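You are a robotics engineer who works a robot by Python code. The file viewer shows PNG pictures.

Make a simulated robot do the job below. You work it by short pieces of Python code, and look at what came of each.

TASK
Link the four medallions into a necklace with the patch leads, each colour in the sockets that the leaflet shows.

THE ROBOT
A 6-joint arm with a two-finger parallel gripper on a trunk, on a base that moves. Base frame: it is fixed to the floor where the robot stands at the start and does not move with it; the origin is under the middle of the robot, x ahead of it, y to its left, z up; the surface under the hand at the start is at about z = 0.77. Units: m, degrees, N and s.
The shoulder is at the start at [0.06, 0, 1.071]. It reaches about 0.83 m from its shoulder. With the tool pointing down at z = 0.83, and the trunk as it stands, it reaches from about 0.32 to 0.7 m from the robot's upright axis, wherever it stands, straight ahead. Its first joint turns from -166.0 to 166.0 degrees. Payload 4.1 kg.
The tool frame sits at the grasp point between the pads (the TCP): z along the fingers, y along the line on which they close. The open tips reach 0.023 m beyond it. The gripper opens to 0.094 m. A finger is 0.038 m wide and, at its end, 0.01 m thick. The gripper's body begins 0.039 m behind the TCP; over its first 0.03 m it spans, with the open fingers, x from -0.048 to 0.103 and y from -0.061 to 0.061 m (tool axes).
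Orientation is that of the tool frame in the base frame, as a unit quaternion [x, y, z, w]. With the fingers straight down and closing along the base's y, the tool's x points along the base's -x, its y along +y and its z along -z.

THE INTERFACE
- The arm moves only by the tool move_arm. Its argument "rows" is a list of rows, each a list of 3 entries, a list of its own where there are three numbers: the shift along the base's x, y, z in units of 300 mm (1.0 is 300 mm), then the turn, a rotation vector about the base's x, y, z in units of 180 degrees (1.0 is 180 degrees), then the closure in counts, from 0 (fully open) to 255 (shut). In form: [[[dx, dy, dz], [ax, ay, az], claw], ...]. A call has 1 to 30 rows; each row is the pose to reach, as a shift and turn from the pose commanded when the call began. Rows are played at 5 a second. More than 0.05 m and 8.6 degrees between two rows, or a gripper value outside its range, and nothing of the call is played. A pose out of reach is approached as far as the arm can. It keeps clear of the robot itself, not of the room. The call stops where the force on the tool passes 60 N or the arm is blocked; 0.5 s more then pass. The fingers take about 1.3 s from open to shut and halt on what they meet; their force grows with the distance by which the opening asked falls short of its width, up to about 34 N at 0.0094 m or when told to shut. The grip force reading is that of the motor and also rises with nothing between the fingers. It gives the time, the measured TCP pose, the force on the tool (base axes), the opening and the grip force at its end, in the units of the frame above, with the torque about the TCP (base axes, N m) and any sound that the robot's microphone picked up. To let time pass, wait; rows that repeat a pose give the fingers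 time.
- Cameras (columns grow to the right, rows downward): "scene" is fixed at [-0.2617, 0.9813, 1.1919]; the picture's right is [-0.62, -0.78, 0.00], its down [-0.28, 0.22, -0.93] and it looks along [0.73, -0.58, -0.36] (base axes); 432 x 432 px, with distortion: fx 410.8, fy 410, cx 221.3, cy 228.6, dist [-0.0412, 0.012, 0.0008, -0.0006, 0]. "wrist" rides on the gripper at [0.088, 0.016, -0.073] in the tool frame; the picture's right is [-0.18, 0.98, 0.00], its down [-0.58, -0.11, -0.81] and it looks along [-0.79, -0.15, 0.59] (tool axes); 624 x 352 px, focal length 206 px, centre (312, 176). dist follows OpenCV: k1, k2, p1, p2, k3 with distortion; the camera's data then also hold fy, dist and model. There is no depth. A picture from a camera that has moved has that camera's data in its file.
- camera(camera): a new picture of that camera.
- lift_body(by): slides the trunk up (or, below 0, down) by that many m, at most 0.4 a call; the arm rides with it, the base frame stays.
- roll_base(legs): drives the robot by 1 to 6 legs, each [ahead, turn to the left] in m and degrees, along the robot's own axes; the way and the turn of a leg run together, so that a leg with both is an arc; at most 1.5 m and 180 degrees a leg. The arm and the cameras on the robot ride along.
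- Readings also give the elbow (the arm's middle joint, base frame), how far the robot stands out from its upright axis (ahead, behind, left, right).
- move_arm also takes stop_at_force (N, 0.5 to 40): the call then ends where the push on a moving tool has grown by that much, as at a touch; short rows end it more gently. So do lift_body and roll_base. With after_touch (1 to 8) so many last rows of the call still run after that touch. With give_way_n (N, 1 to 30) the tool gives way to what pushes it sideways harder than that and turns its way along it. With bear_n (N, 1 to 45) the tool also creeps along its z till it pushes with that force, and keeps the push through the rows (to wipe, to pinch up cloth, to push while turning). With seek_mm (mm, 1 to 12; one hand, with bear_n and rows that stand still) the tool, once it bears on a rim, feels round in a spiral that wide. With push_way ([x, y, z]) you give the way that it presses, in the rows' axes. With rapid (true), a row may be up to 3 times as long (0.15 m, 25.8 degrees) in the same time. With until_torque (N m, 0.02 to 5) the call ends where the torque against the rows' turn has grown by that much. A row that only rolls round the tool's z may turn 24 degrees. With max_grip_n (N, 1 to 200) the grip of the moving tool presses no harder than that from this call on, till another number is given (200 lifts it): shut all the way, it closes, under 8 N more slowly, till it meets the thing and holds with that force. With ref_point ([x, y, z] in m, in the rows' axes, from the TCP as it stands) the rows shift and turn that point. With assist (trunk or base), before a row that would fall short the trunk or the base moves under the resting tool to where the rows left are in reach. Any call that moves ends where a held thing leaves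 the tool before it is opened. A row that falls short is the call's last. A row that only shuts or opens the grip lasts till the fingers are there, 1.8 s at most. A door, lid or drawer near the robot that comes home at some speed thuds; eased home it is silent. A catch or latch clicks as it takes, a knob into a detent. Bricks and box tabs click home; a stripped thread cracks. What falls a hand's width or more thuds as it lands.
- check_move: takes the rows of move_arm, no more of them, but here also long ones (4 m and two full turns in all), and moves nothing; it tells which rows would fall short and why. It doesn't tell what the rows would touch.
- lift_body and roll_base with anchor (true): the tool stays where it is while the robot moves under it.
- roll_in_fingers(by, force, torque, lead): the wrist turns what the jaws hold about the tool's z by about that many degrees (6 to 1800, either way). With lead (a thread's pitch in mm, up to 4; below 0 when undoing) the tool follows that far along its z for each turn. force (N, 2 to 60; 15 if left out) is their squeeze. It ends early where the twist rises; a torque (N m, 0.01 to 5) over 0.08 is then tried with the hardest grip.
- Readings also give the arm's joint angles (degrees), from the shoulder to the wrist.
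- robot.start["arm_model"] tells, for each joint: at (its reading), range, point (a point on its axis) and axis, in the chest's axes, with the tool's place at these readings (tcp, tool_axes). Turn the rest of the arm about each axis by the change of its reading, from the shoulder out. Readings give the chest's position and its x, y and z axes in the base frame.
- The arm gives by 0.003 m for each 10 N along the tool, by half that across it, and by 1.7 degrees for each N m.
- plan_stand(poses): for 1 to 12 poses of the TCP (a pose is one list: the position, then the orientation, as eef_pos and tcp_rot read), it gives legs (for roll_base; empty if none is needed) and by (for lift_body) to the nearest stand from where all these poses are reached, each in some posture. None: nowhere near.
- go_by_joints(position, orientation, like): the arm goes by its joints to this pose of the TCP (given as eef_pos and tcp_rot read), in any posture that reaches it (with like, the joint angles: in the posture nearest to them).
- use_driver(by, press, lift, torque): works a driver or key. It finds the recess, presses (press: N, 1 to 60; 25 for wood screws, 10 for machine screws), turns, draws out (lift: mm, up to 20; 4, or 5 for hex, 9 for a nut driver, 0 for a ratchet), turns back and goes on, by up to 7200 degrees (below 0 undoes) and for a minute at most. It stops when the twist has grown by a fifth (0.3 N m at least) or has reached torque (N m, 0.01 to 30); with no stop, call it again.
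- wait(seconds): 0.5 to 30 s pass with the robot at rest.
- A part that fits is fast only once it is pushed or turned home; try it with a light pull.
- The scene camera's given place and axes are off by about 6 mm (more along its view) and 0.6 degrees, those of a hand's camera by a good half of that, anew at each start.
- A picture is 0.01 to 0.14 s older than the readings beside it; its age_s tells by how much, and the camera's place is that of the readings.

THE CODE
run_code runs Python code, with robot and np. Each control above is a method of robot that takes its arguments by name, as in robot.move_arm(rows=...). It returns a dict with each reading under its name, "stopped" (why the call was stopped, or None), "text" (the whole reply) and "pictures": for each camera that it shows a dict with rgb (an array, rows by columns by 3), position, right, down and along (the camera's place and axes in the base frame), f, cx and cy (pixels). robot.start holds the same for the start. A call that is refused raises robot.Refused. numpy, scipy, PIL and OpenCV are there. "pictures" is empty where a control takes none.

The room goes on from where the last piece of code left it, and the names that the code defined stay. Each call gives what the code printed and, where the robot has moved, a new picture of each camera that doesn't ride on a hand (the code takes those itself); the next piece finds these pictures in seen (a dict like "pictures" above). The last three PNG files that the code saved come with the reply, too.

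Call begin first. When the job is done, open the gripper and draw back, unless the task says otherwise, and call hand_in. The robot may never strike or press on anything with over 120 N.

Request:
begin()

```text
The code runs in /workdir/runs/start0.
clock: 0.0
eef_pos: [0.4323, 0.0043, 1.0436]
tcp_rot: [0.0, 1.0, 0.0, 0.0]
wrist_force: [0.1, -1.3, -0.2]
torque: [0.0, 0.01, 0.01]
width: 0.0943
gripper_force: 0.1
joint angles: [-0.6, 6.7, 0.0, 117.2, 0.0, 56.2, 0.6]
elbow: [0.1327, 0.0004, 1.3741]
trunk travel left (down, up): [-0.501, 0.089]
robot x, y, heading: [0.0006, -0.0009, -0.2]
stands out: [0.48, 0.255, 0.301, 0.268]
chest position: [-0.0014, 0.0012, 1.0699]
chest axes: [[1.0, 0.0, 0.0], [0.0, 1.0, -0.0001], [0.0, 0.0001, 1.0]]
at 0 s; pictures: scene
```

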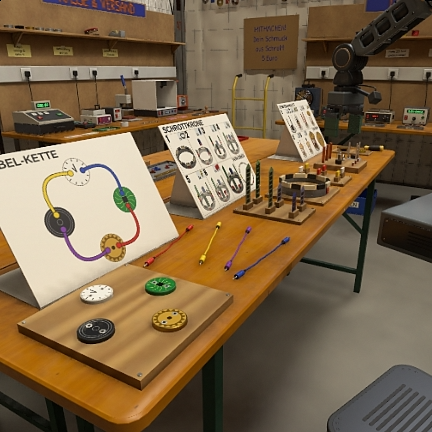

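```python
from PIL import Image
import cv2, json
print({k:(v if k!='pictures' else list(v.keys())) for k,v in robot.start.items()})
s=robot.start['pictures']['scene']
print({k:v for k,v in s.items() if k!='rgb'})
Image.fromarray(s['rgb']).resize((1296,1296),Image.LANCZOS).save('scene.png')
w=robot.camera(camera='wrist')
print(w['text'])
p=w['pictures']['wrist']
print({k:v for k,v in p.items() if k!='rgb'})
Image.fromarray(p['rgb']).resize((1248,704),Image.LANCZOS).save('wrist.png')
```

```text
{'stopped': None, 'text': 'clock: 0.0\neef_pos: [0.4323, 0.0043, 1.0436]\ntcp_rot: [0.0, 1.0, 0.0, 0.0]\nwrist_force: [0.1, -1.3, -0.2]\ntorque: [0.0, 0.01, 0.01]\nwidth: 0.0943\ngripper_force: 0.1\njoint angles: [-0.6, 6.7, 0.0, 117.2, 0.0, 56.2, 0.6]\nelbow: [0.1327, 0.0004, 1.3741]\ntrunk travel left (down, up): [-0.501, 0.089]\nrobot x, y, heading: [0.0006, -0.0009, -0.2]\nstands out: [0.48, 0.255, 0.301, 0.268]\nchest position: [-0.0014, 0.0012, 1.0699]\nchest axes: [[1.0, 0.0, 0.0], [0.0, 1.0, -0.0001], [0.0, 0.0001, 1.0]]', 'clock': 0.0, 'eef_pos': [0.4323, 0.0043, 1.0436], 'tcp_rot': [0.0, 1.0, 0.0, 0.0], 'wrist_force': [0.1, -1.3, -0.2], 'torque': [0.0, 0.01, 0.01], 'width': 0.0943, 'gripper_force': 0.1, 'joint angles': [-0.6, 6.7, 0.0, 117.2, 0.0, 56.2, 0.6], 'elbow': [0.1327, 0.0004, 1.3741], 'trunk travel left (down, up)': [-0.501, 0.089], 'robot x, y, heading': [0.0006, -0.0009, -0.2], 'stands out': [0.48, 0.255, 0.301, 0.268], 'chest position': [-0.0014, 0.0012, 1.0699], 'chest axes': [[1.0, 0.0, 0.0], [0.0, 1.0, -0.0001], [0.0, 0.0001, 1.0]], 'pictures': ['scene', 'wrist'], 'arm_model': {'at': [-0.58, 6.65, 0.0, 117.19, 0.0, 56.16, 0.58], 'range': [[-164.0, 164.0], [-84.0, 118.0], [0.0, 0.0], [2.0, 147.0], [-164.0, 164.0], [-115.0, 115.0], [-172.0, 172.0]], 'point':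 [[0.06, -0.0001, -0.1608], [0.06, -0.0001, 0.0001], [0.0709, 0.0, 0.0931], [0.1322, 0.0006, 0.3059], [0.2419, 0.0018, 0.276], [0.4321, 0.0037, 0.1484], [0.4321, 0.0037, 0.0784]], 'axis': [[0.0, 0.0001, -1.0], [-0.0102, 0.9999, 0.0001], [0.0, 0.0, 0.0], [-0.0102, 0.9999, 0.0001], [0.8305, 0.0085, -0.5569], [-0.0102, 0.9999, 0.0], [0.0, 0.0, -1.0]], 'slides': [False, False, False, False, False, False, False], 'tcp': [0.4321, 0.0037, -0.0286], 'tool_axes': [[-1.0, 0.0, 0.0], [0.0, 1.0, 0.0], [0.0, 0.0, -1.0]]}}
{'position': array([-0.2617,  0.9813,  1.1919]), 'right': array([-0.6196, -0.7849,  0.    ]), 'down': array([-0.282 ,  0.2226, -0.9332]), 'along': array([ 0.7325, -0.5783, -0.3592]), 'f': 410.8, 'cx': 221.3, 'cy': 228.6, 'fy': 410.0, 'dist': array([-0.0412,  0.012 ,  0.0008, -0.0006,  0.    ]), 'model': 'radial', 'age_s': 0.122}
taken
{'position': array([0.3452, 0.0195, 1.1152]), 'right': array([0.185 , 0.9827, 0.001 ]), 'down': array([ 0.5823, -0.1104,  0.8054]), 'along': array([ 0.7916, -0.1484, -0.5927]), 'f': 206.2, 'cx': 312.0, 'cy': 176.0, 'age_s': 0.112}
at 0 s; pictures: scene.png, wrist.png
```

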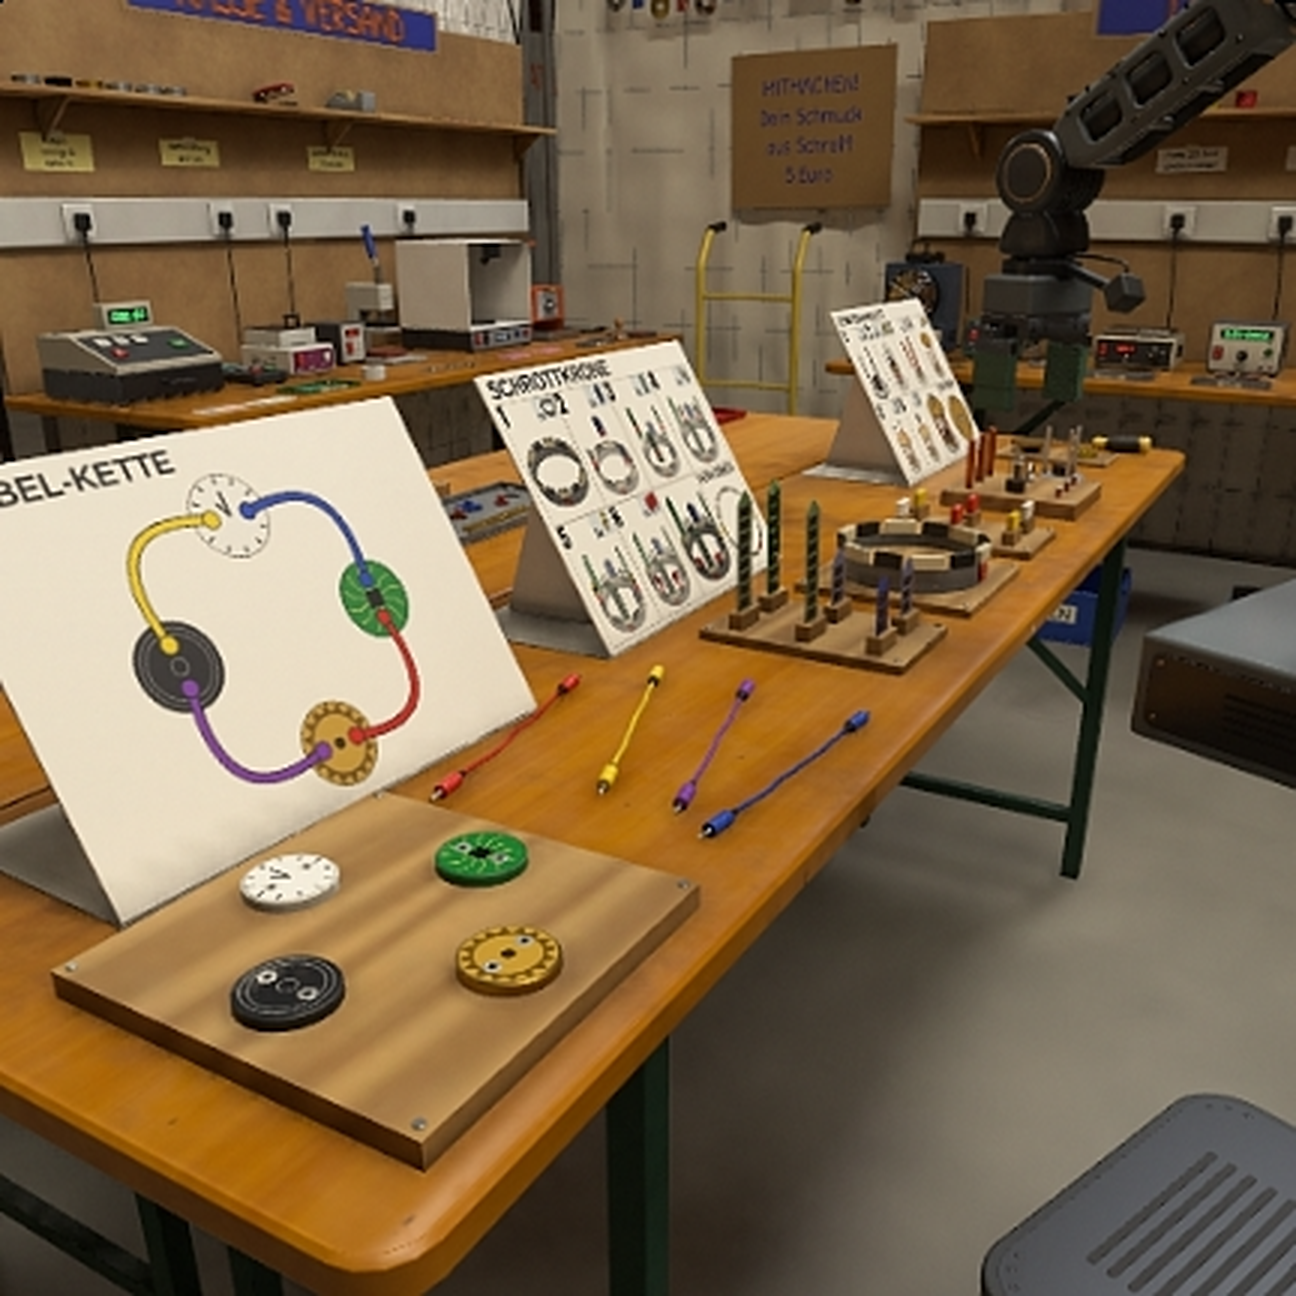

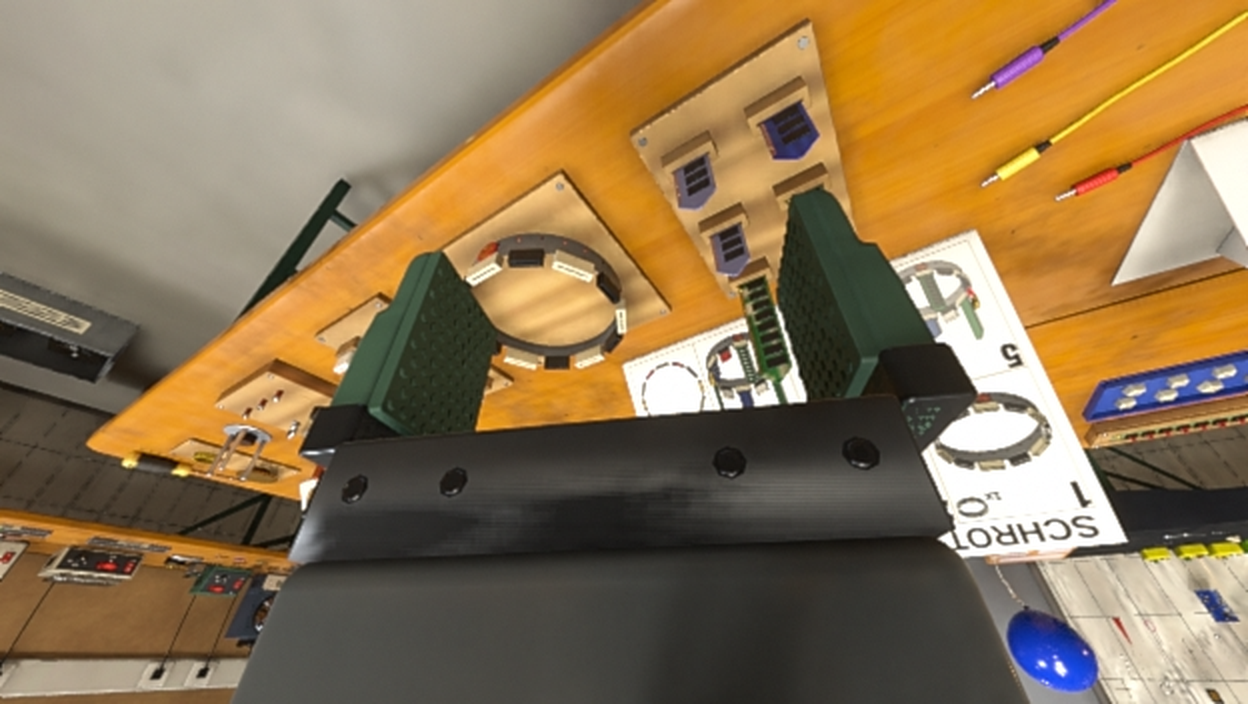

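```python
from scipy.spatial.transform import Rotation as Rot
def ray(p,u,v):
    if 'dist' in p:
        K=np.array([[p['f'],0,p['cx']],[0,p.get('fy',p['f']),p['cy']],[0,0,1]])
        x,y=cv2.undistortPoints(np.array([[[u,v]]],float),K,np.array(p['dist']))[0,0]
    else:
        x=(u-p['cx'])/p['f'];y=(v-p['cy'])/p['f']
    d=np.array(p['along'])+x*np.array(p['right'])+y*np.array(p['down'])
    return np.array(p['position']),d/np.linalg.norm(d)
def onz(p,u,v,z):
    o,d=ray(p,u,v);return o+d*(z-o[2])/d[2]
def proj(p,X):
    X=np.atleast_2d(X)-np.array(p['position'])
    x=X@p['right']/(X@p['along']);y=X@p['down']/(X@p['along'])
    if 'dist' in p:
        k1,k2,p1,p2,k3=p['dist'];r2=x*x+y*y;f=1+k1*r2+k2*r2**2+k3*r2**3
        x,y=x*f+2*p1*x*y+p2*(r2+2*x*x),y*f+p1*(r2+2*y*y)+2*p2*x*y
    return np.c_[p['cx']+p['f']*x,p['cy']+p.get('fy',p['f'])*y]
S0=s
for n,(u,v,z) in dict(white=(290,878,.80),green=(482,853,.8),black=(288,987,.8),gold=(510,955,.8),b1=(55,975,.79),b2=(424,1143,.79),b3=(699,882,.79),b4=(383,790,.79),
   red1=(447,787,.775),red2=(570,684,.775),yel1=(607,778,.775),yel2=(655,677,.775),pur1=(685,795,.775),pur2=(745,690,.775),blu1=(718,823,.775),blu2=(857,720,.775),
   leafL=(120,925,.77),leafR=(537,712,.77),tc=(400,1280,.77),te=(1185,455,.77),te2=(800,870,.77),crown1=(900,672,.77),crown2=(700,640,.77),l2=(612,657,.77),stool=(1200,1095,.45)).items():
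    print(n,onz(s,u/3-.33,v/3-.33,z).round(3))
for n,(u,v) in dict(pur2=(1018,66),yel2=(1018,163),red2=(1093,183)).items():
    print(n,onz(p,u/2,v/2,.775).round(3))
Image.fromarray(s['rgb'][140:280,20:160]).resize((1120,1120),Image.BICUBIC).save('a.png')
Image.fromarray(s['rgb'][260:360,60:200]).resize((1400,1000),Image.BICUBIC).save('b.png')
```

```text
white [0.42  0.745 0.8  ]
green [0.373 0.633 0.8  ]
black [0.307 0.793 0.8  ]
gold [0.26  0.681 0.8  ]
b1 [0.414 0.889 0.79 ]
b2 [0.164 0.788 0.79 ]
b3 [0.269 0.534 0.79 ]
b4 [0.52  0.633 0.79 ]
red1 [0.523 0.578 0.775]
red2 [0.65  0.376 0.775]
yel1 [0.459 0.47  0.775]
yel2 [0.615 0.301 0.775]
pur1 [0.397 0.441 0.775]
pur2 [0.535 0.256 0.775]
blu1 [0.346 0.452 0.775]
blu2 [0.42  0.228 0.775]
leafL [0.482 0.837 0.77 ]
leafR [0.62  0.432 0.77 ]
tc [0.117 0.826 0.77 ]
te [ 0.952 -1.238  0.77 ]
te2 [0.265 0.447 0.77 ]
crown1 [0.487 0.095 0.77 ]
crown2 [0.684 0.187 0.77 ]
l2 [0.698 0.292 0.77 ]
stool [0.142 0.045 0.45 ]
pur2 [0.512 0.276 0.775]
yel2 [0.594 0.317 0.775]
red2 [0.627 0.394 0.775]
at 0 s; pictures: a.png, b.png
```

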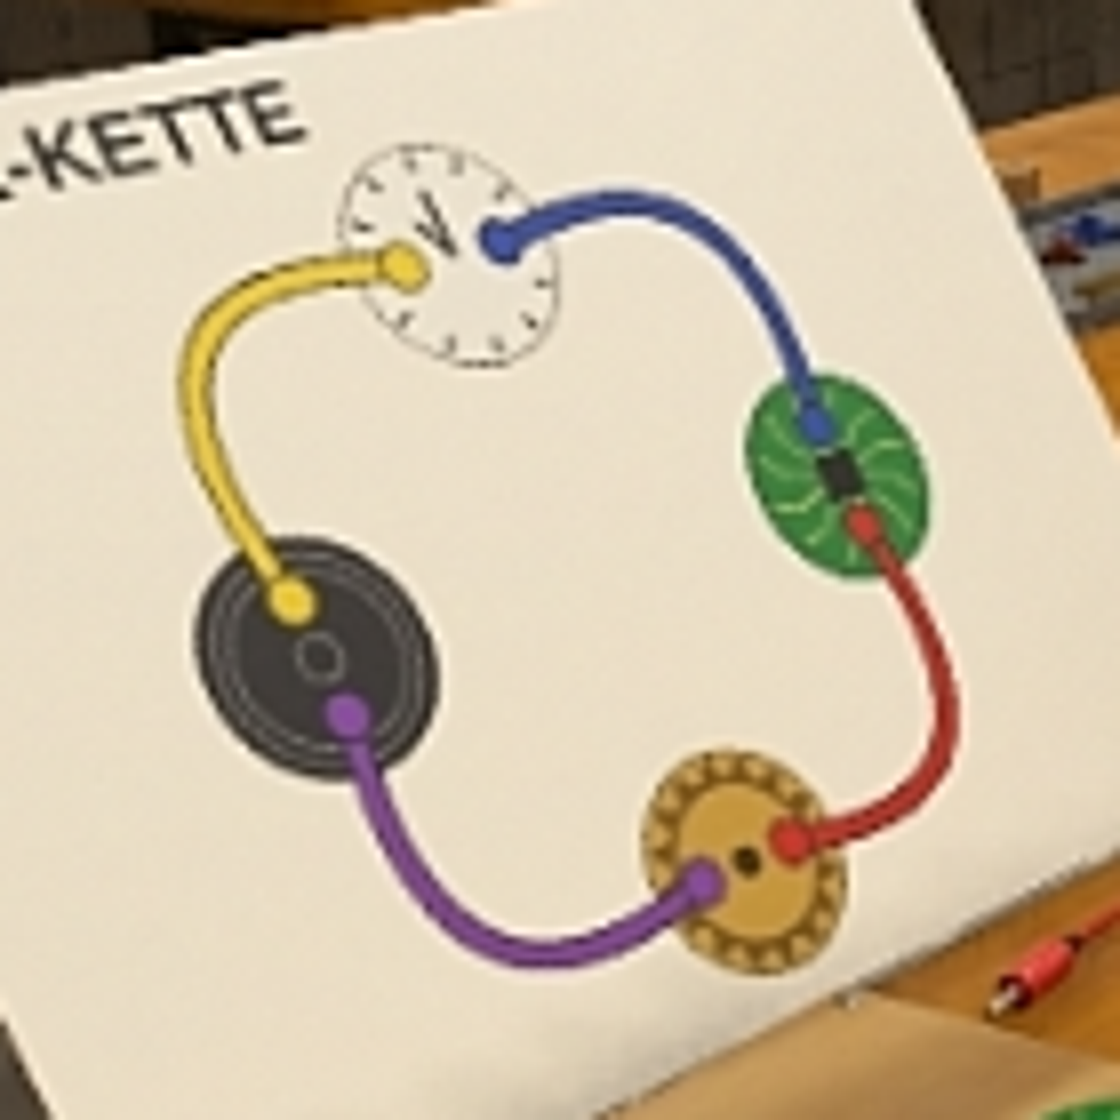

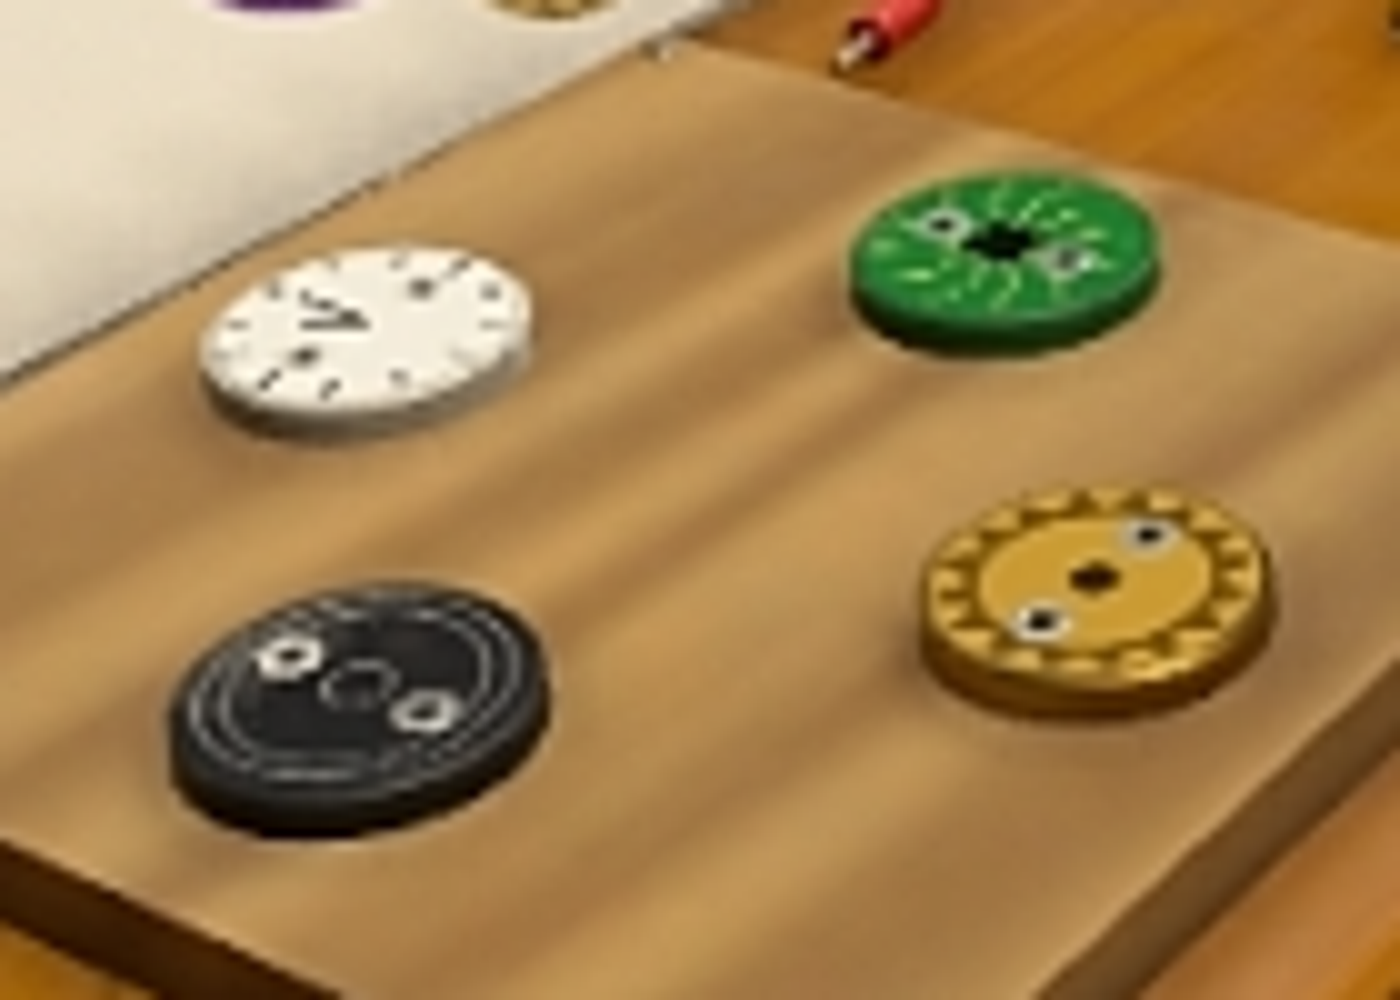

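```python
import time
TN=np.array([np.cos(np.radians(22)),np.sin(np.radians(22)),0]);TT=np.array([-TN[1],TN[0],0]);UP=np.array([0,0,1.])
def tb(X): X=np.asarray(X);return np.array([X@TN,X@TT,X[2]])
def W(n,t,z): return n*TN+t*TT+z*UP
print('leg2',tb(onz(s,357,292,0)),'thing',tb(onz(s,380,245,0)))
ST=dict(robot.start)
def upd(r):
    global ST
    if 'eef_pos' in r: ST=r
    return r
def brief(r):
    print('stop',r['stopped'],'| ntz',tb(r['eef_pos']).round(4),'F',r['wrist_force'],'T',r['torque'],'w',r['width'],r['gripper_force'],'J',r['joint angles'])
r=upd(robot.roll_base(legs=[[0,60]]));print(r['text'])
```

```text
leg2 [ 0.47083077 -1.18297007  0.        ] thing [ 0.47835836 -1.96943266  0.        ]
clock: 2.9
eef_pos: [0.2093, 0.3765, 1.0422]
tcp_rot: [-0.503, 0.864, 0.0, 0.0]
wrist_force: [-0.1, -0.6, -0.1]
torque: [0.01, 0.02, 0.01]
width: 0.0943
gripper_force: 0.1
joint angles: [-0.7, 6.6, 0.0, 117.3, 0.0, 56.1, 0.7]
elbow: [0.0637, 0.1172, 1.3773]
trunk travel left (down, up): [-0.501, 0.089]
robot x, y, heading: [0.0013, -0.002, 60.2]
stands out: [0.48, 0.255, 0.301, 0.268]
chest position: [-0.0015, 0.0011, 1.0699]
chest axes: [[0.4951, 0.8688, 0.0], [-0.8688, 0.4951, -0.0001], [-0.0001, 0.0, 1.0]]
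at 3 s; pictures: scene
```

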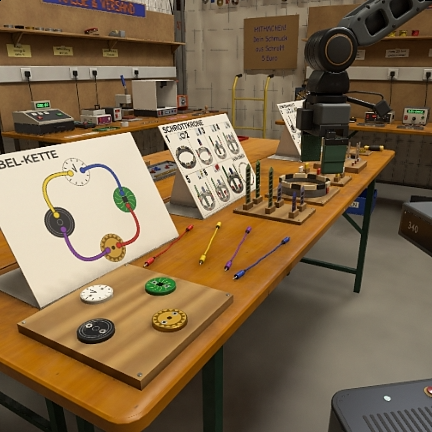

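```python
r=upd(robot.roll_base(legs=[[0,46],[0.42,0],[0,-84]]));print(r['text'])
def shot(name=None,k=2):
    p=robot.camera(camera='wrist')['pictures']['wrist']
    p['tcp']=np.array(ST['eef_pos']);p['q']=np.array(ST['tcp_rot'])
    if name: Image.fromarray(p['rgb']).resize((624*k,352*k),Image.LANCZOS).save(name)
    return p
p1=shot('w.png')
```

```text
clock: 11.1
eef_pos: [0.2818, 0.5654, 1.0421]
tcp_rot: [-0.188, 0.982, 0.0, 0.0]
wrist_force: [-0.3, -0.3, 0.3]
torque: [0.01, 0.01, -0.01]
width: 0.0943
gripper_force: 0.1
joint angles: [-0.7, 6.6, 0.0, 117.2, 0.0, 56.2, 0.7]
elbow: [0.0056, 0.4511, 1.3789]
trunk travel left (down, up): [-0.501, 0.089]
robot x, y, heading: [-0.119, 0.3987, 21.8]
stands out: [0.48, 0.255, 0.301, 0.268]
chest position: [-0.1168, 0.4019, 1.071]
chest axes: [[0.9291, 0.3697, 0.0], [-0.3697, 0.9291, -0.0001], [0.0, 0.0001, 1.0]]
at 11 s; pictures: scene, w.png
```

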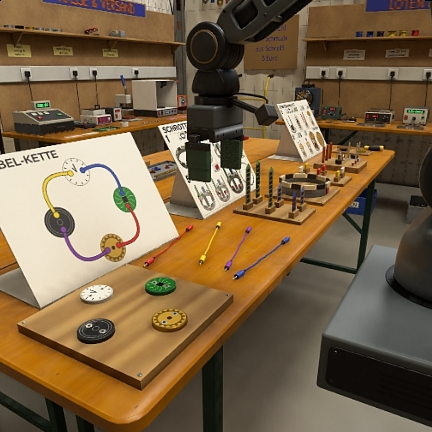

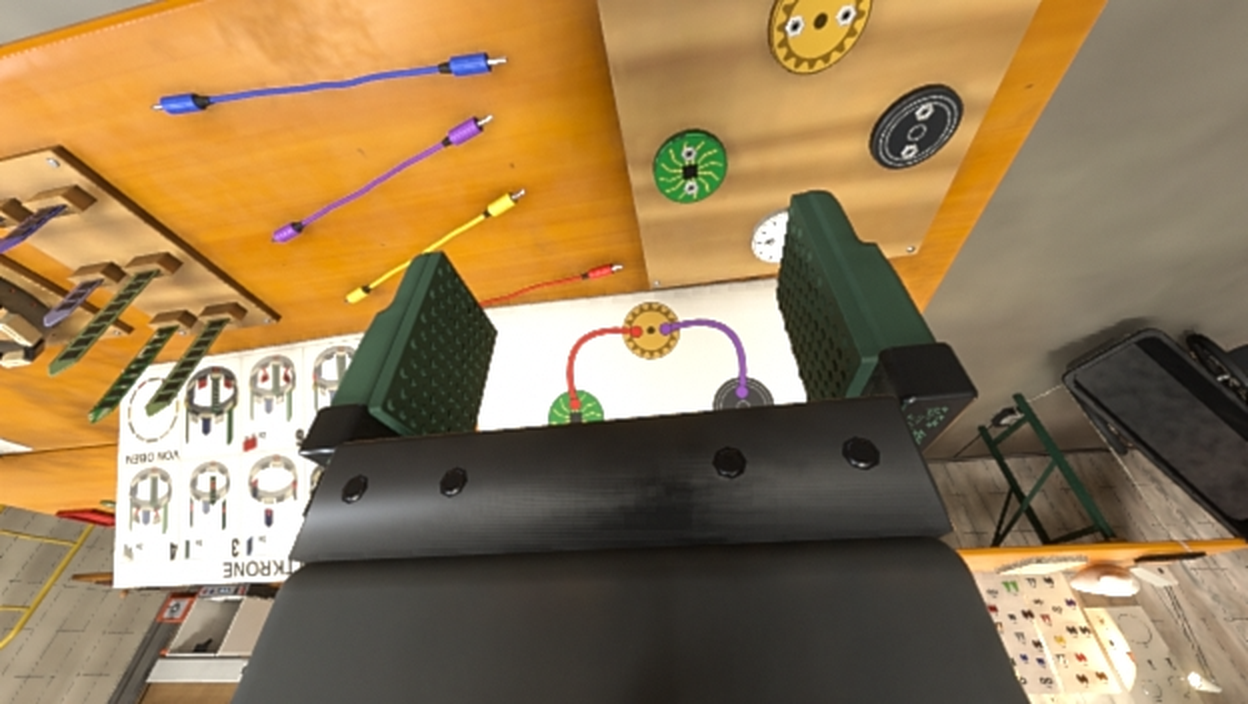

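```python
def hv(az): a=np.radians(az);return np.cos(a)*TN+np.sin(a)*TT
def ori(az,tilt,roll=0):
    h=hv(az);t=np.radians(tilt)
    z=np.sin(t)*h-np.cos(t)*UP;x=np.cos(t)*h+np.sin(t)*UP
    R=np.c_[x,np.cross(z,x),z]
    return Rot.from_rotvec(h*np.radians(roll)).as_matrix()@R
CMD=[np.array(ST['eef_pos']),Rot.from_quat(ST['tcp_rot']).as_matrix()]
CLAW=0
def cur(): return np.array(ST['eef_pos']),Rot.from_quat(ST['tcp_rot']).as_matrix()
def sync():
    CMD[0],CMD[1]=cur()
def mkrows(P,R,claw=None,step=0.03,astep=7,ref=None,minrows=1):
    P0,R0=CMD
    if ref is None: ref=np.zeros(3)
    rv=Rot.from_matrix(R@R0.T).as_rotvec()
    A=P0+R0@ref;B=P+R@ref
    n=int(max(minrows,np.ceil((np.linalg.norm(B-A)+np.linalg.norm(rv)*np.linalg.norm(ref))/step),np.ceil(np.degrees(np.linalg.norm(rv))/astep)))
    rows=[]
    for i in range(1,n+1):
        f=i/n;Ri=Rot.from_rotvec(rv*f).as_matrix()@R0
        Pi=A+(B-A)*f-Ri@ref
        rows.append([((Pi-P0)/0.3).tolist(),(rv*f/np.pi).tolist(),int(CLAW if claw is None else claw)])
    return rows
def go(P,R=None,claw=None,step=0.03,astep=7,ref=None,check=True,quiet=False,hold=0,**kw):
    global CLAW
    P=np.array(P,float)
    if R is None: R=CMD[1]
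    if claw is not None: CLAW=claw
    while True:
        rows=mkrows(P,R,None,step,astep,ref)
        part=rows[:30];last=len(rows)<=30
        if last and hold: part=(part+[part[-1]]*hold)[:30]
        if check:
            c=robot.check_move(rows=part)
            if 'short' in c['text'] and not c['text'].lower().startswith(('all','no ')):
                print('CHECK:',c['text']);raise RuntimeError('unreachable')
        r=upd(robot.move_arm(rows=part,**kw))
        if r['stopped']:
            sync();break
        CMD[0]=CMD[0]+np.array(part[-1][0])*0.3;CMD[1]=Rot.from_rotvec(np.array(part[-1][1])*np.pi).as_matrix()@CMD[1]
        if last:break
    if not quiet: brief(r)
    return r
print(robot.check_move(rows=mkrows(W(.52,.52,.98),ori(180,20))))
print(robot.check_move(rows=mkrows(W(1.2,.52,.98),ori(180,20),step=.1)))
```

```text
{'stopped': None, 'text': 'every row is in reach', 'every row is in reach': '', 'pictures': {}}
{'stopped': None, 'text': 'would fall short: row 3, 4, 5, 6, 7, 8 (row 3: the arm is stretched; short by 0.025 m and 1.0 degrees; no clear posture reaches the last pose from here; it does with the base 0.6 m ahead and 0.0 to the left; with assist the robot looks for a place from which the rows are in reach)', 'would fall short': 'row 3, 4, 5, 6, 7, 8 (row 3: the arm is stretched; short by 0.025 m and 1.0 degrees; no clear posture reaches the last pose from here; it does with the base 0.6 m ahead and 0.0 to the left; with assist the robot looks for a place from which the rows are in reach)', 'pictures': {}}
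at 11 s; pictures: scene
```

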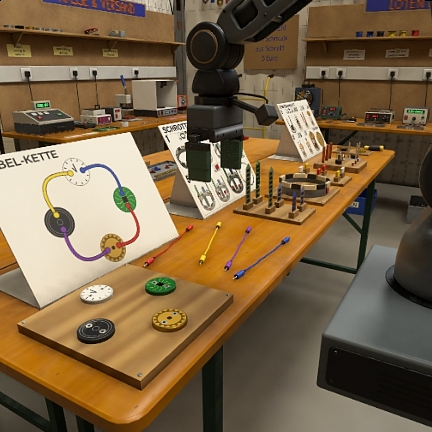

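```python
V=[]
go(W(.58,.53,.90),ori(180,20));robot.wait(seconds=.5);upd(robot.wait(seconds=.5));V.append(shot('w1.png'))
go(W(.60,.53,.87),ori(140,25));upd(robot.wait(seconds=.5));V.append(shot('w2.png'))
go(W(.60,.53,.87),ori(220,25));upd(robot.wait(seconds=.5));V.append(shot('w3.png'))
print(ST['text'])
```

```text
stop None | ntz [0.5799 0.5294 0.8999] F [-0.5, -0.4, -0.7] T [0.02, -0.04, -0.03] w 0.0943 0.0 J [-12.1, 50.0, 0.0, 78.0, 4.1, 71.8, 9.7]
stop None | ntz [0.5997 0.5309 0.8706] F [-0.2, 0.1, 0.0] T [0.01, 0.0, 0.03] w 0.0943 0.0 J [-7.1, 55.4, 0.0, 74.3, 19.3, 69.1, 37.0]
stop None | ntz [0.6001 0.5293 0.8706] F [-0.1, 0.2, 0.1] T [0.03, 0.02, 0.01] w 0.0943 0.1 J [-16.3, 58.8, 0.0, 67.5, -9.9, 76.8, -20.0]
clock: 19.3
eef_pos: [0.3581, 0.7155, 0.8707]
tcp_rot: [-0.504, 0.836, -0.109, -0.185]
wrist_force: [-0.6, 0.0, 0.2]
mean force: [0.39, 0.34, 0.16]
torque: [0.01, 0.0, 0.01]
width: 0.0943
gripper_force: 0.1
joint angles: [-16.3, 58.8, 0.0, 67.5, -9.9, 76.9, -19.8]
elbow: [0.1633, 0.6012, 1.2039]
trunk travel left (down, up): [-0.501, 0.089]
robot x, y, heading: [-0.119, 0.3987, 21.9]
stands out: [0.674, 0.255, 0.301, 0.268]
chest position: [-0.1168, 0.4019, 1.071]
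chest axes: [[0.9287, 0.3708, 0.0], [-0.3708, 0.9287, -0.0001], [0.0, 0.0001, 1.0]]
at 19 s; pictures: scene, w1.png, w2.png, w3.png
```

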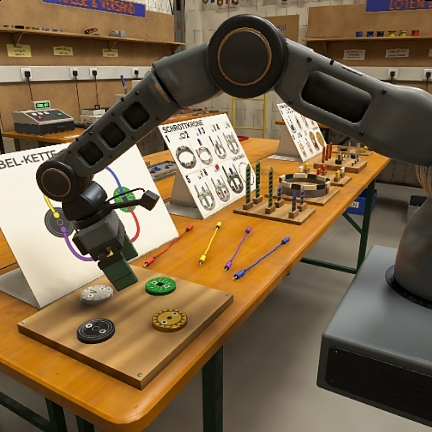

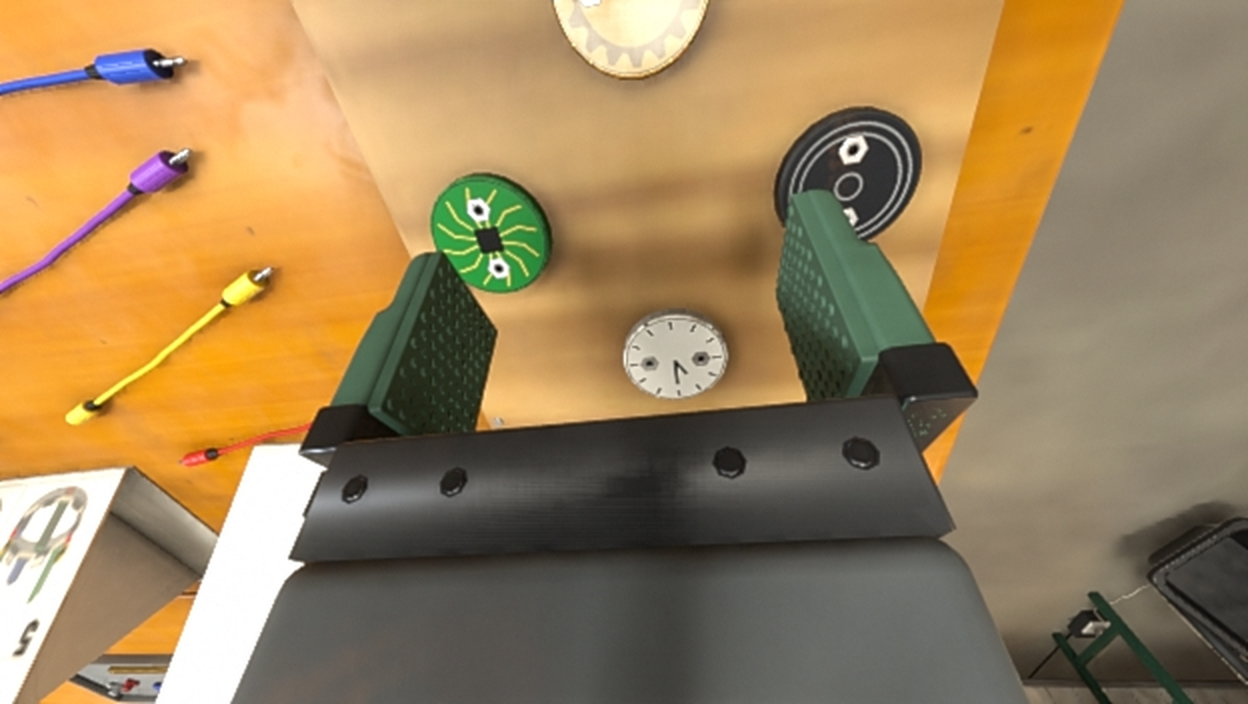

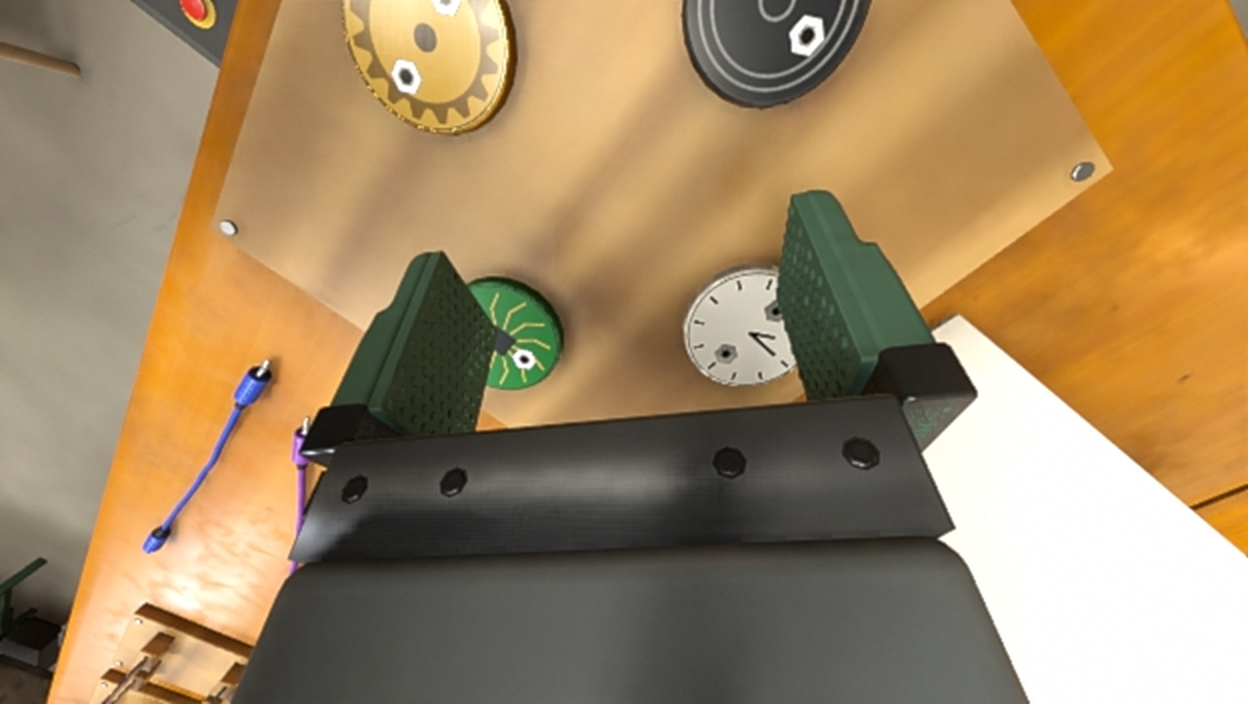

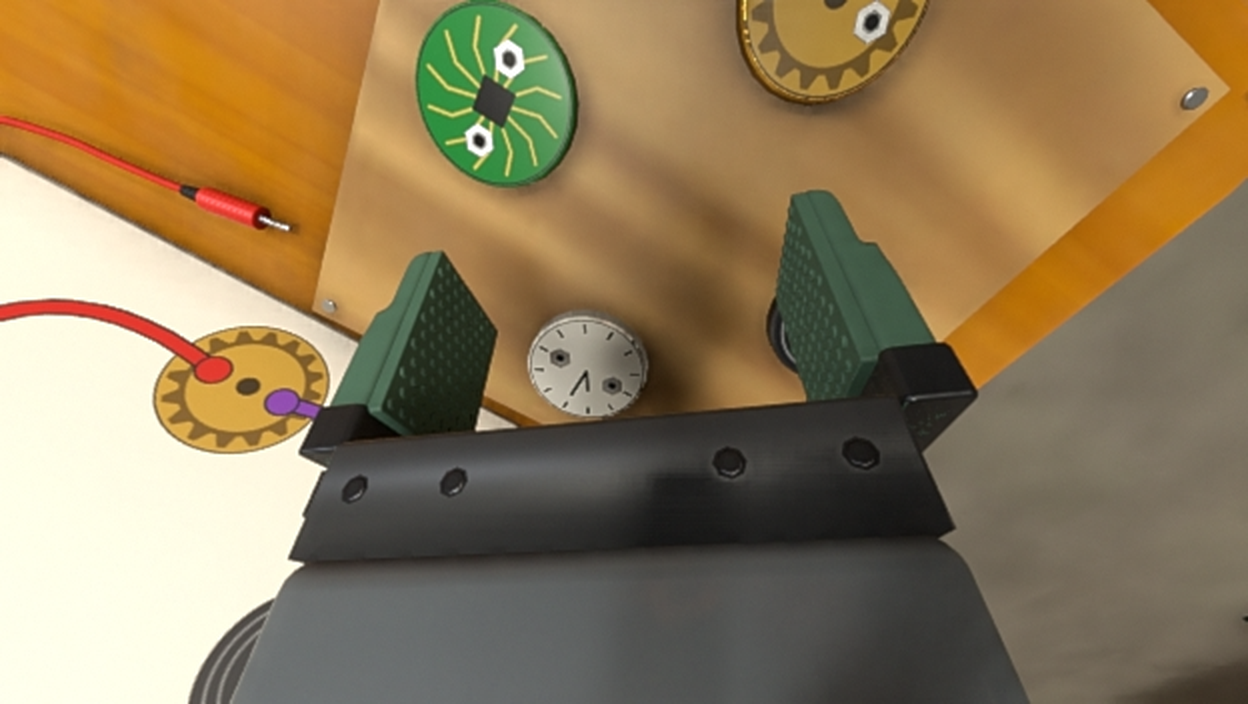

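```python
def view(n,t,z,az,tilt,name=None):
    go(W(n,t,z),ori(az,tilt),quiet=True);upd(robot.wait(seconds=.6));V.append(shot(name));print(len(V)-1,ST['joint angles'])
view(.53,.53,.88,260,20,'w1.png')
view(.52,.53,.88,190,20,'w2.png')
view(.55,.51,.88,100,20,'w3.png')
```

```text
3 [-21.9, 40.7, 0.0, 100.0, -21.7, 52.4, -43.3]
4 [-14.7, 43.6, 0.0, 94.1, 1.9, 62.5, 3.3]
5 [-4.3, 39.1, 0.0, 102.9, 29.5, 44.1, 61.6]
at 28 s; pictures: scene, w1.png, w2.png, w3.png
```

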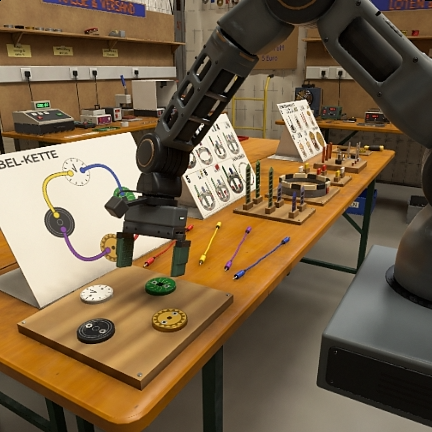

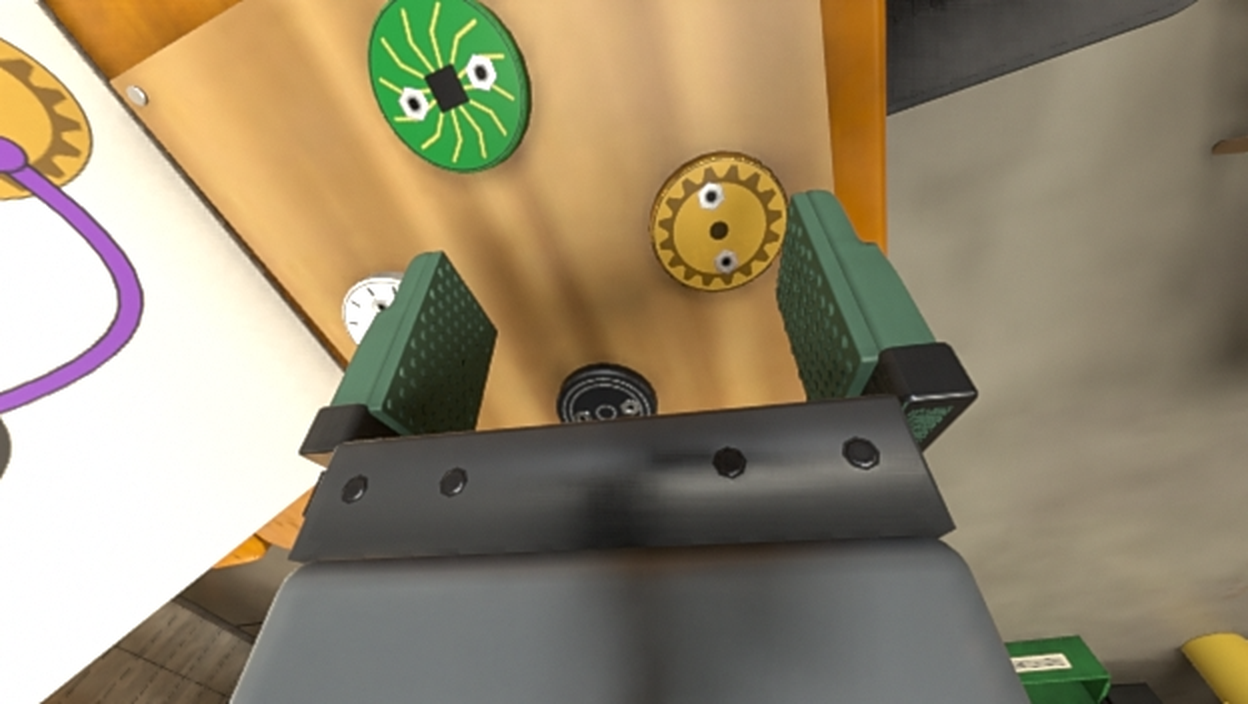

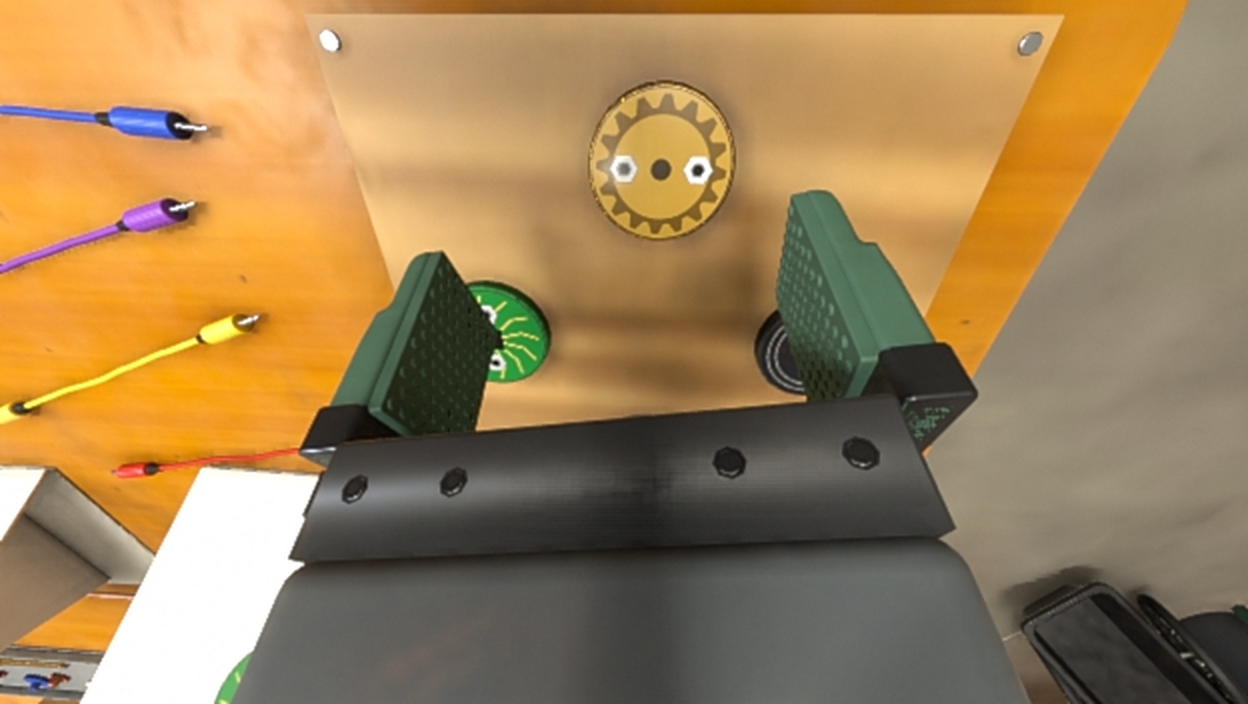

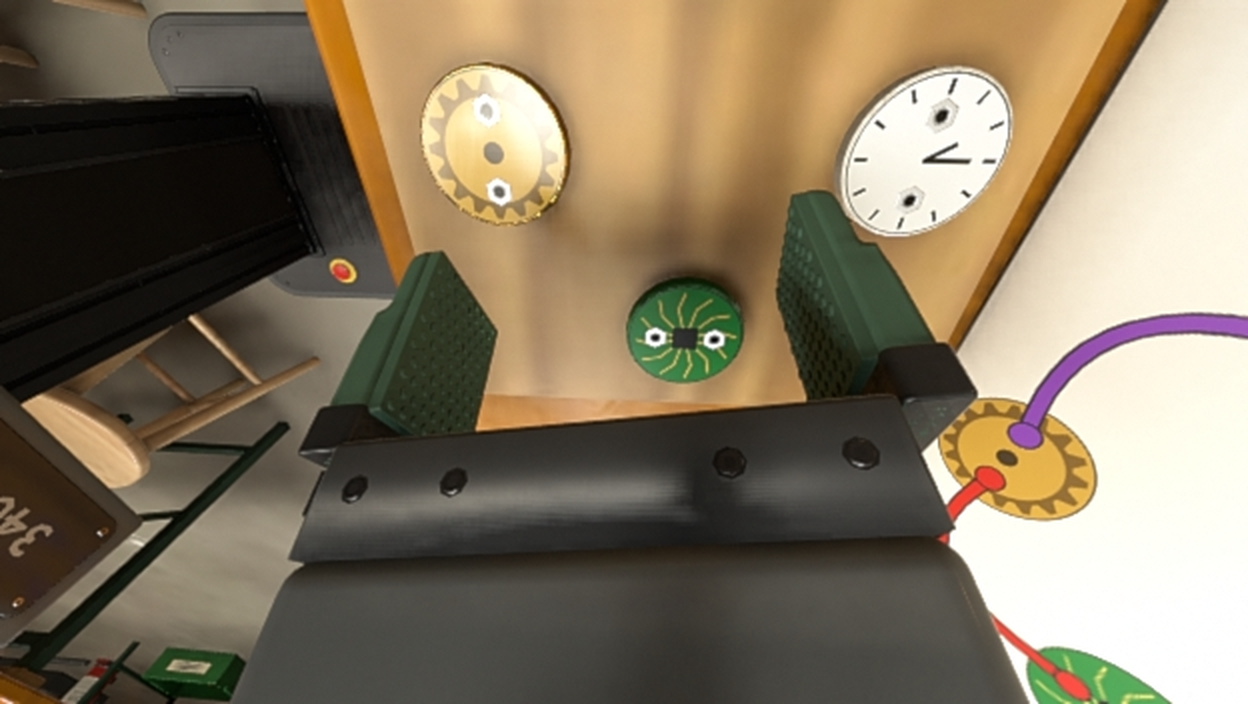

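```python
from scipy.optimize import least_squares
from scipy import ndimage as ndi
p0=robot.start['pictures']['wrist']
def camR(p): 
    M=np.c_[p['right'],p['down'],p['along']];u,_,vt=np.linalg.svd(M);return u@vt
# nominal mount from all views
Rs=[Rot.from_quat(v['q']).as_matrix().T@camR(v) for v in V]
RC0=Rot.from_matrix(np.array(Rs)).mean().as_matrix()
TC0=np.mean([(camR(v)@RC0.T).T@(v['position']-v['tcp']) for v in V],0)
print(RC0.round(4),TC0, [np.degrees(Rot.from_matrix(r@RC0.T).magnitude()).round(3) for r in Rs])
print([((camR(v)@RC0.T).T@(v['position']-v['tcp'])).round(4) for v in V])
obs={0:dict(GN=(479,210),GF=(499,268),WR=(650,363),WL=(701,358),KN=(853,149)),
1:dict(OR=(406,77),KF=(807,36),GF=(524,359),WR=(726,353),sNR=(228,228),sFL=(1083,171)),
2:dict(GN=(509,59),GF=(479,140),WR=(560,357),WL=(612,385),OL=(872,22),sNL=(1195,97),sFR=(330,305)),
3:dict(GN=(481,72),GF=(414,103),OR=(711,196),OL=(726,261),sFR=(137,95),KN=(630,407)),
4:dict(OR=(624,168),OL=(698,170),sNR=(330,41),sNL=(1030,43)),
5:dict(OL=(487,110),OR=(499,191),GN=(655,337),GF=(714,340),WL=(942,115),WR=(909,200))}
def refine(p,u,v,r=2.6):
    g=cv2.resize(p['rgb'].astype(np.float32).mean(2),None,fx=4,fy=4,interpolation=cv2.INTER_CUBIC)
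    U,Vv=(u+.5)*4-.5,(v+.5)*4-.5
    yy,xx=np.mgrid[0:g.shape[0],0:g.shape[1]]
    for _ in range(4):
        m=(xx-U)**2+(yy-Vv)**2<(r*4)**2
        a=g[m];w=np.clip((a.max()+a.min())/2-a,0,None)
        U,Vv=(w*xx[m]).sum()/w.sum(),(w*yy[m]).sum()/w.sum()
    return (U+.5)/4-.5,(Vv+.5)/4-.5
OB=[]
for i,d in obs.items():
    for k,(u,v) in d.items():
        u,v=(u+.5)/2-.5,(v+.5)/2-.5
        if k[0]!='s':
            u2,v2=refine(V[i],u,v,3.2 if v<100 else 2.6);
            if np.hypot(u2-u,v2-v)>1.2:print('far',i,k,u2-u,v2-v)
            u,v=u2,v2
        OB.append((i,k,u,v))
def toolpose(p): return p['tcp'],camR(p)@RC0.T
def fit(OB,freef=False):
    names=sorted({o[1] for o in OB})
    X0=[onz(V[[o for o in OB if o[1]==k][0][0]],*[o for o in OB if o[1]==k][0][2:],0.8) for k in names]
    def res(x):
        RC=RC0@Rot.from_rotvec(x[:3]).as_matrix();TC=TC0+x[3:6];out=[]
        for i,k,u,v in OB:
            P,R=toolpose(V[i]);X=x[9+3*names.index(k):][:3]
            c=(R@RC).T@(X-P-R@TC);f=206.2+x[6]
            w=0.5 if k[0]=='s' else 1
            out+=[w*(311.5+x[7]+f*c[0]/c[2]-u),w*(175.5+x[8]+f*c[1]/c[2]-v)]
        return np.r_[out,x[:3]/0.007*.2,x[3:6]/.004*.2,x[6:9]*(0.2 if freef else 20)]
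    r=least_squares(res,np.r_[np.zeros(9),np.ravel(X0)],x_scale='jac')
    print('rms',np.sqrt(np.mean(r.fun[:-9]**2)),'rot',np.degrees(r.x[:3]).round(2),'t',(r.x[3:6]*1000).round(2),r.x[6:9].round(2))
    return r,{k:r.x[9+3*j:][:3] for j,k in enumerate(names)}
r,PT=fit(OB,True)
r,PT=fit(OB)
for k in PT:print(k,tb(PT[k]).round(4))
print(r.fun[:-9].reshape(-1,2).round(1).tolist())
```

```text
[[-1.835e-01 -5.814e-01 -7.926e-01]
 [ 9.830e-01 -1.088e-01 -1.478e-01]
 [-3.000e-04 -8.063e-01  5.915e-01]] [ 0.08746986  0.01600699 -0.07143905] [np.float64(0.164), np.float64(0.151), np.float64(0.156), np.float64(0.111), np.float64(0.2), np.float64(0.097)]
[array([ 0.0885,  0.0157, -0.0711]), array([ 0.0864,  0.016 , -0.0722]), array([ 0.0878,  0.0154, -0.0722]), array([ 0.088 ,  0.0157, -0.0719]), array([ 0.087 ,  0.016 , -0.0708]), array([ 0.0871,  0.0172, -0.0705])]
rms 0.2616738456003922 rot [-0.18 -0.01 -0.06] t [ 0.59  1.74 -4.63] [-0.52  0.45  0.79]
rms 0.267041494369059 rot [-0.   -0.02 -0.05] t [ 1.21  1.45 -5.6 ] [-0.  0.  0.]
GF [0.593  0.4553 0.8046]
GN [0.5631 0.4556 0.805 ]
KF [-2.463  -7.125  27.9304]
KN [0.5647 0.6252 0.8029]
OL [0.4935 0.5558 0.8029]
OR [0.4934 0.5256 0.8036]
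WL [0.6641 0.5547 0.8033]
WR [0.6634 0.5247 0.8039]
sFL [-12.7367  -8.6419  19.3581]
sFR [0.7039 0.4129 0.7977]
sNL [0.4515 0.6691 0.7941]
sNR [0.4508 0.4138 0.7972]
[[-0.3, -0.1], [-0.2, -0.2], [0.1, -0.1], [0.2, -0.2], [0.0, -0.2], [0.0, -0.2], [-0.0, 0.0], [-0.0, 0.2], [0.2, 0.2], [0.1, -0.2], [-0.0, 0.0], [-0.4, 0.1], [-0.3, 0.2], [-0.1, 0.3], [-0.2, 0.3], [0.2, -0.2], [0.1, 0.2], [-0.3, 0.2], [0.1, 0.2], [0.1, 0.1], [0.7, -0.1], [0.6, 0.0], [0.2, -0.0], [-0.3, 0.0], [-0.7, 0.6], [-0.1, 0.2], [-0.1, 0.1], [-0.1, -0.1], [0.8, -0.1], [0.3, -0.4], [-0.1, -0.4], [-0.3, -0.3], [-0.1, 0.0], [-0.4, -0.0]]
at 28 s; pictures: none, as the robot has not moved
```

```python
OB=[o for o in OB if o[1] not in('KF','sFL')]
print('A: tcp pos + tcp quat')
def toolpose(p): return p['tcp'],Rot.from_quat(p['q']).as_matrix()
r,PT=fit(OB);r,PT=fit(OB,True)
for k in PT:print(k,tb(PT[k]).round(4))
print('B: camera pose')
def toolpose(p): R=camR(p)@RC0.T;return p['position']-R@TC0,R
r,PT=fit(OB);r,PT=fit(OB,True)
for k in PT:print(k,tb(PT[k]).round(4))
for i in range(3):
    a=upd(robot.wait(seconds=.5));p=shot();print(a['eef_pos'],a['tcp_rot'],p['position'],p['along'])
```

```text
A: tcp pos + tcp quat
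rms 0.3086011220166796 rot [-0.02 -0.02  0.07] t [ 0.54  1.27 -4.03] [-0. -0.  0.]
rms 0.29775321827061857 rot [-0.35 -0.05  0.08] t [ 0.11  1.35 -3.23] [-0.66  0.04  1.35]
GF [0.5929 0.4553 0.8022]
GN [0.5631 0.4557 0.8024]
KN [0.5647 0.6247 0.8009]
OL [0.4937 0.5559 0.8004]
OR [0.4935 0.5257 0.8007]
WL [0.6638 0.5545 0.8015]
WR [0.6634 0.5245 0.8016]
sFR [0.7046 0.4122 0.7941]
sNL [0.4525 0.668  0.7934]
sNR [0.4504 0.4142 0.7943]
B: camera pose
rms 0.28896508750564176 rot [-0.25 -0.42  0.57] t [-3.46  1.7   6.23] [ 0. -0. -0.]
rms 0.2853247150711316 rot [-0.13 -0.43  0.57] t [-2.75  1.64  5.31] [ 0.9  -0.2  -0.52]
GF [0.5925 0.455  0.7944]
GN [0.5627 0.4556 0.7946]
KN [0.5651 0.6226 0.7958]
OL [0.4951 0.5559 0.7926]
OR [0.4946 0.526  0.7931]
WL [0.6636 0.5526 0.794 ]
WR [0.6631 0.5229 0.7938]
sFR [0.7018 0.4119 0.788 ]
sNL [0.4549 0.668  0.7844]
sNR [0.4508 0.4158 0.7869]
[0.3205, 0.6777, 0.8824] [0.477, 0.861, 0.085, -0.153] [0.3045 0.7358 0.9785] [ 0.1616 -0.5374 -0.8277]
[0.3205, 0.6777, 0.8824] [0.477, 0.861, 0.085, -0.153] [0.3045 0.7358 0.9786] [ 0.1616 -0.5374 -0.8277]
[0.3205, 0.6777, 0.8825] [0.477, 0.861, 0.085, -0.153] [0.3045 0.7358 0.9786] [ 0.1616 -0.5374 -0.8277]
at 30 s; pictures: scene
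```

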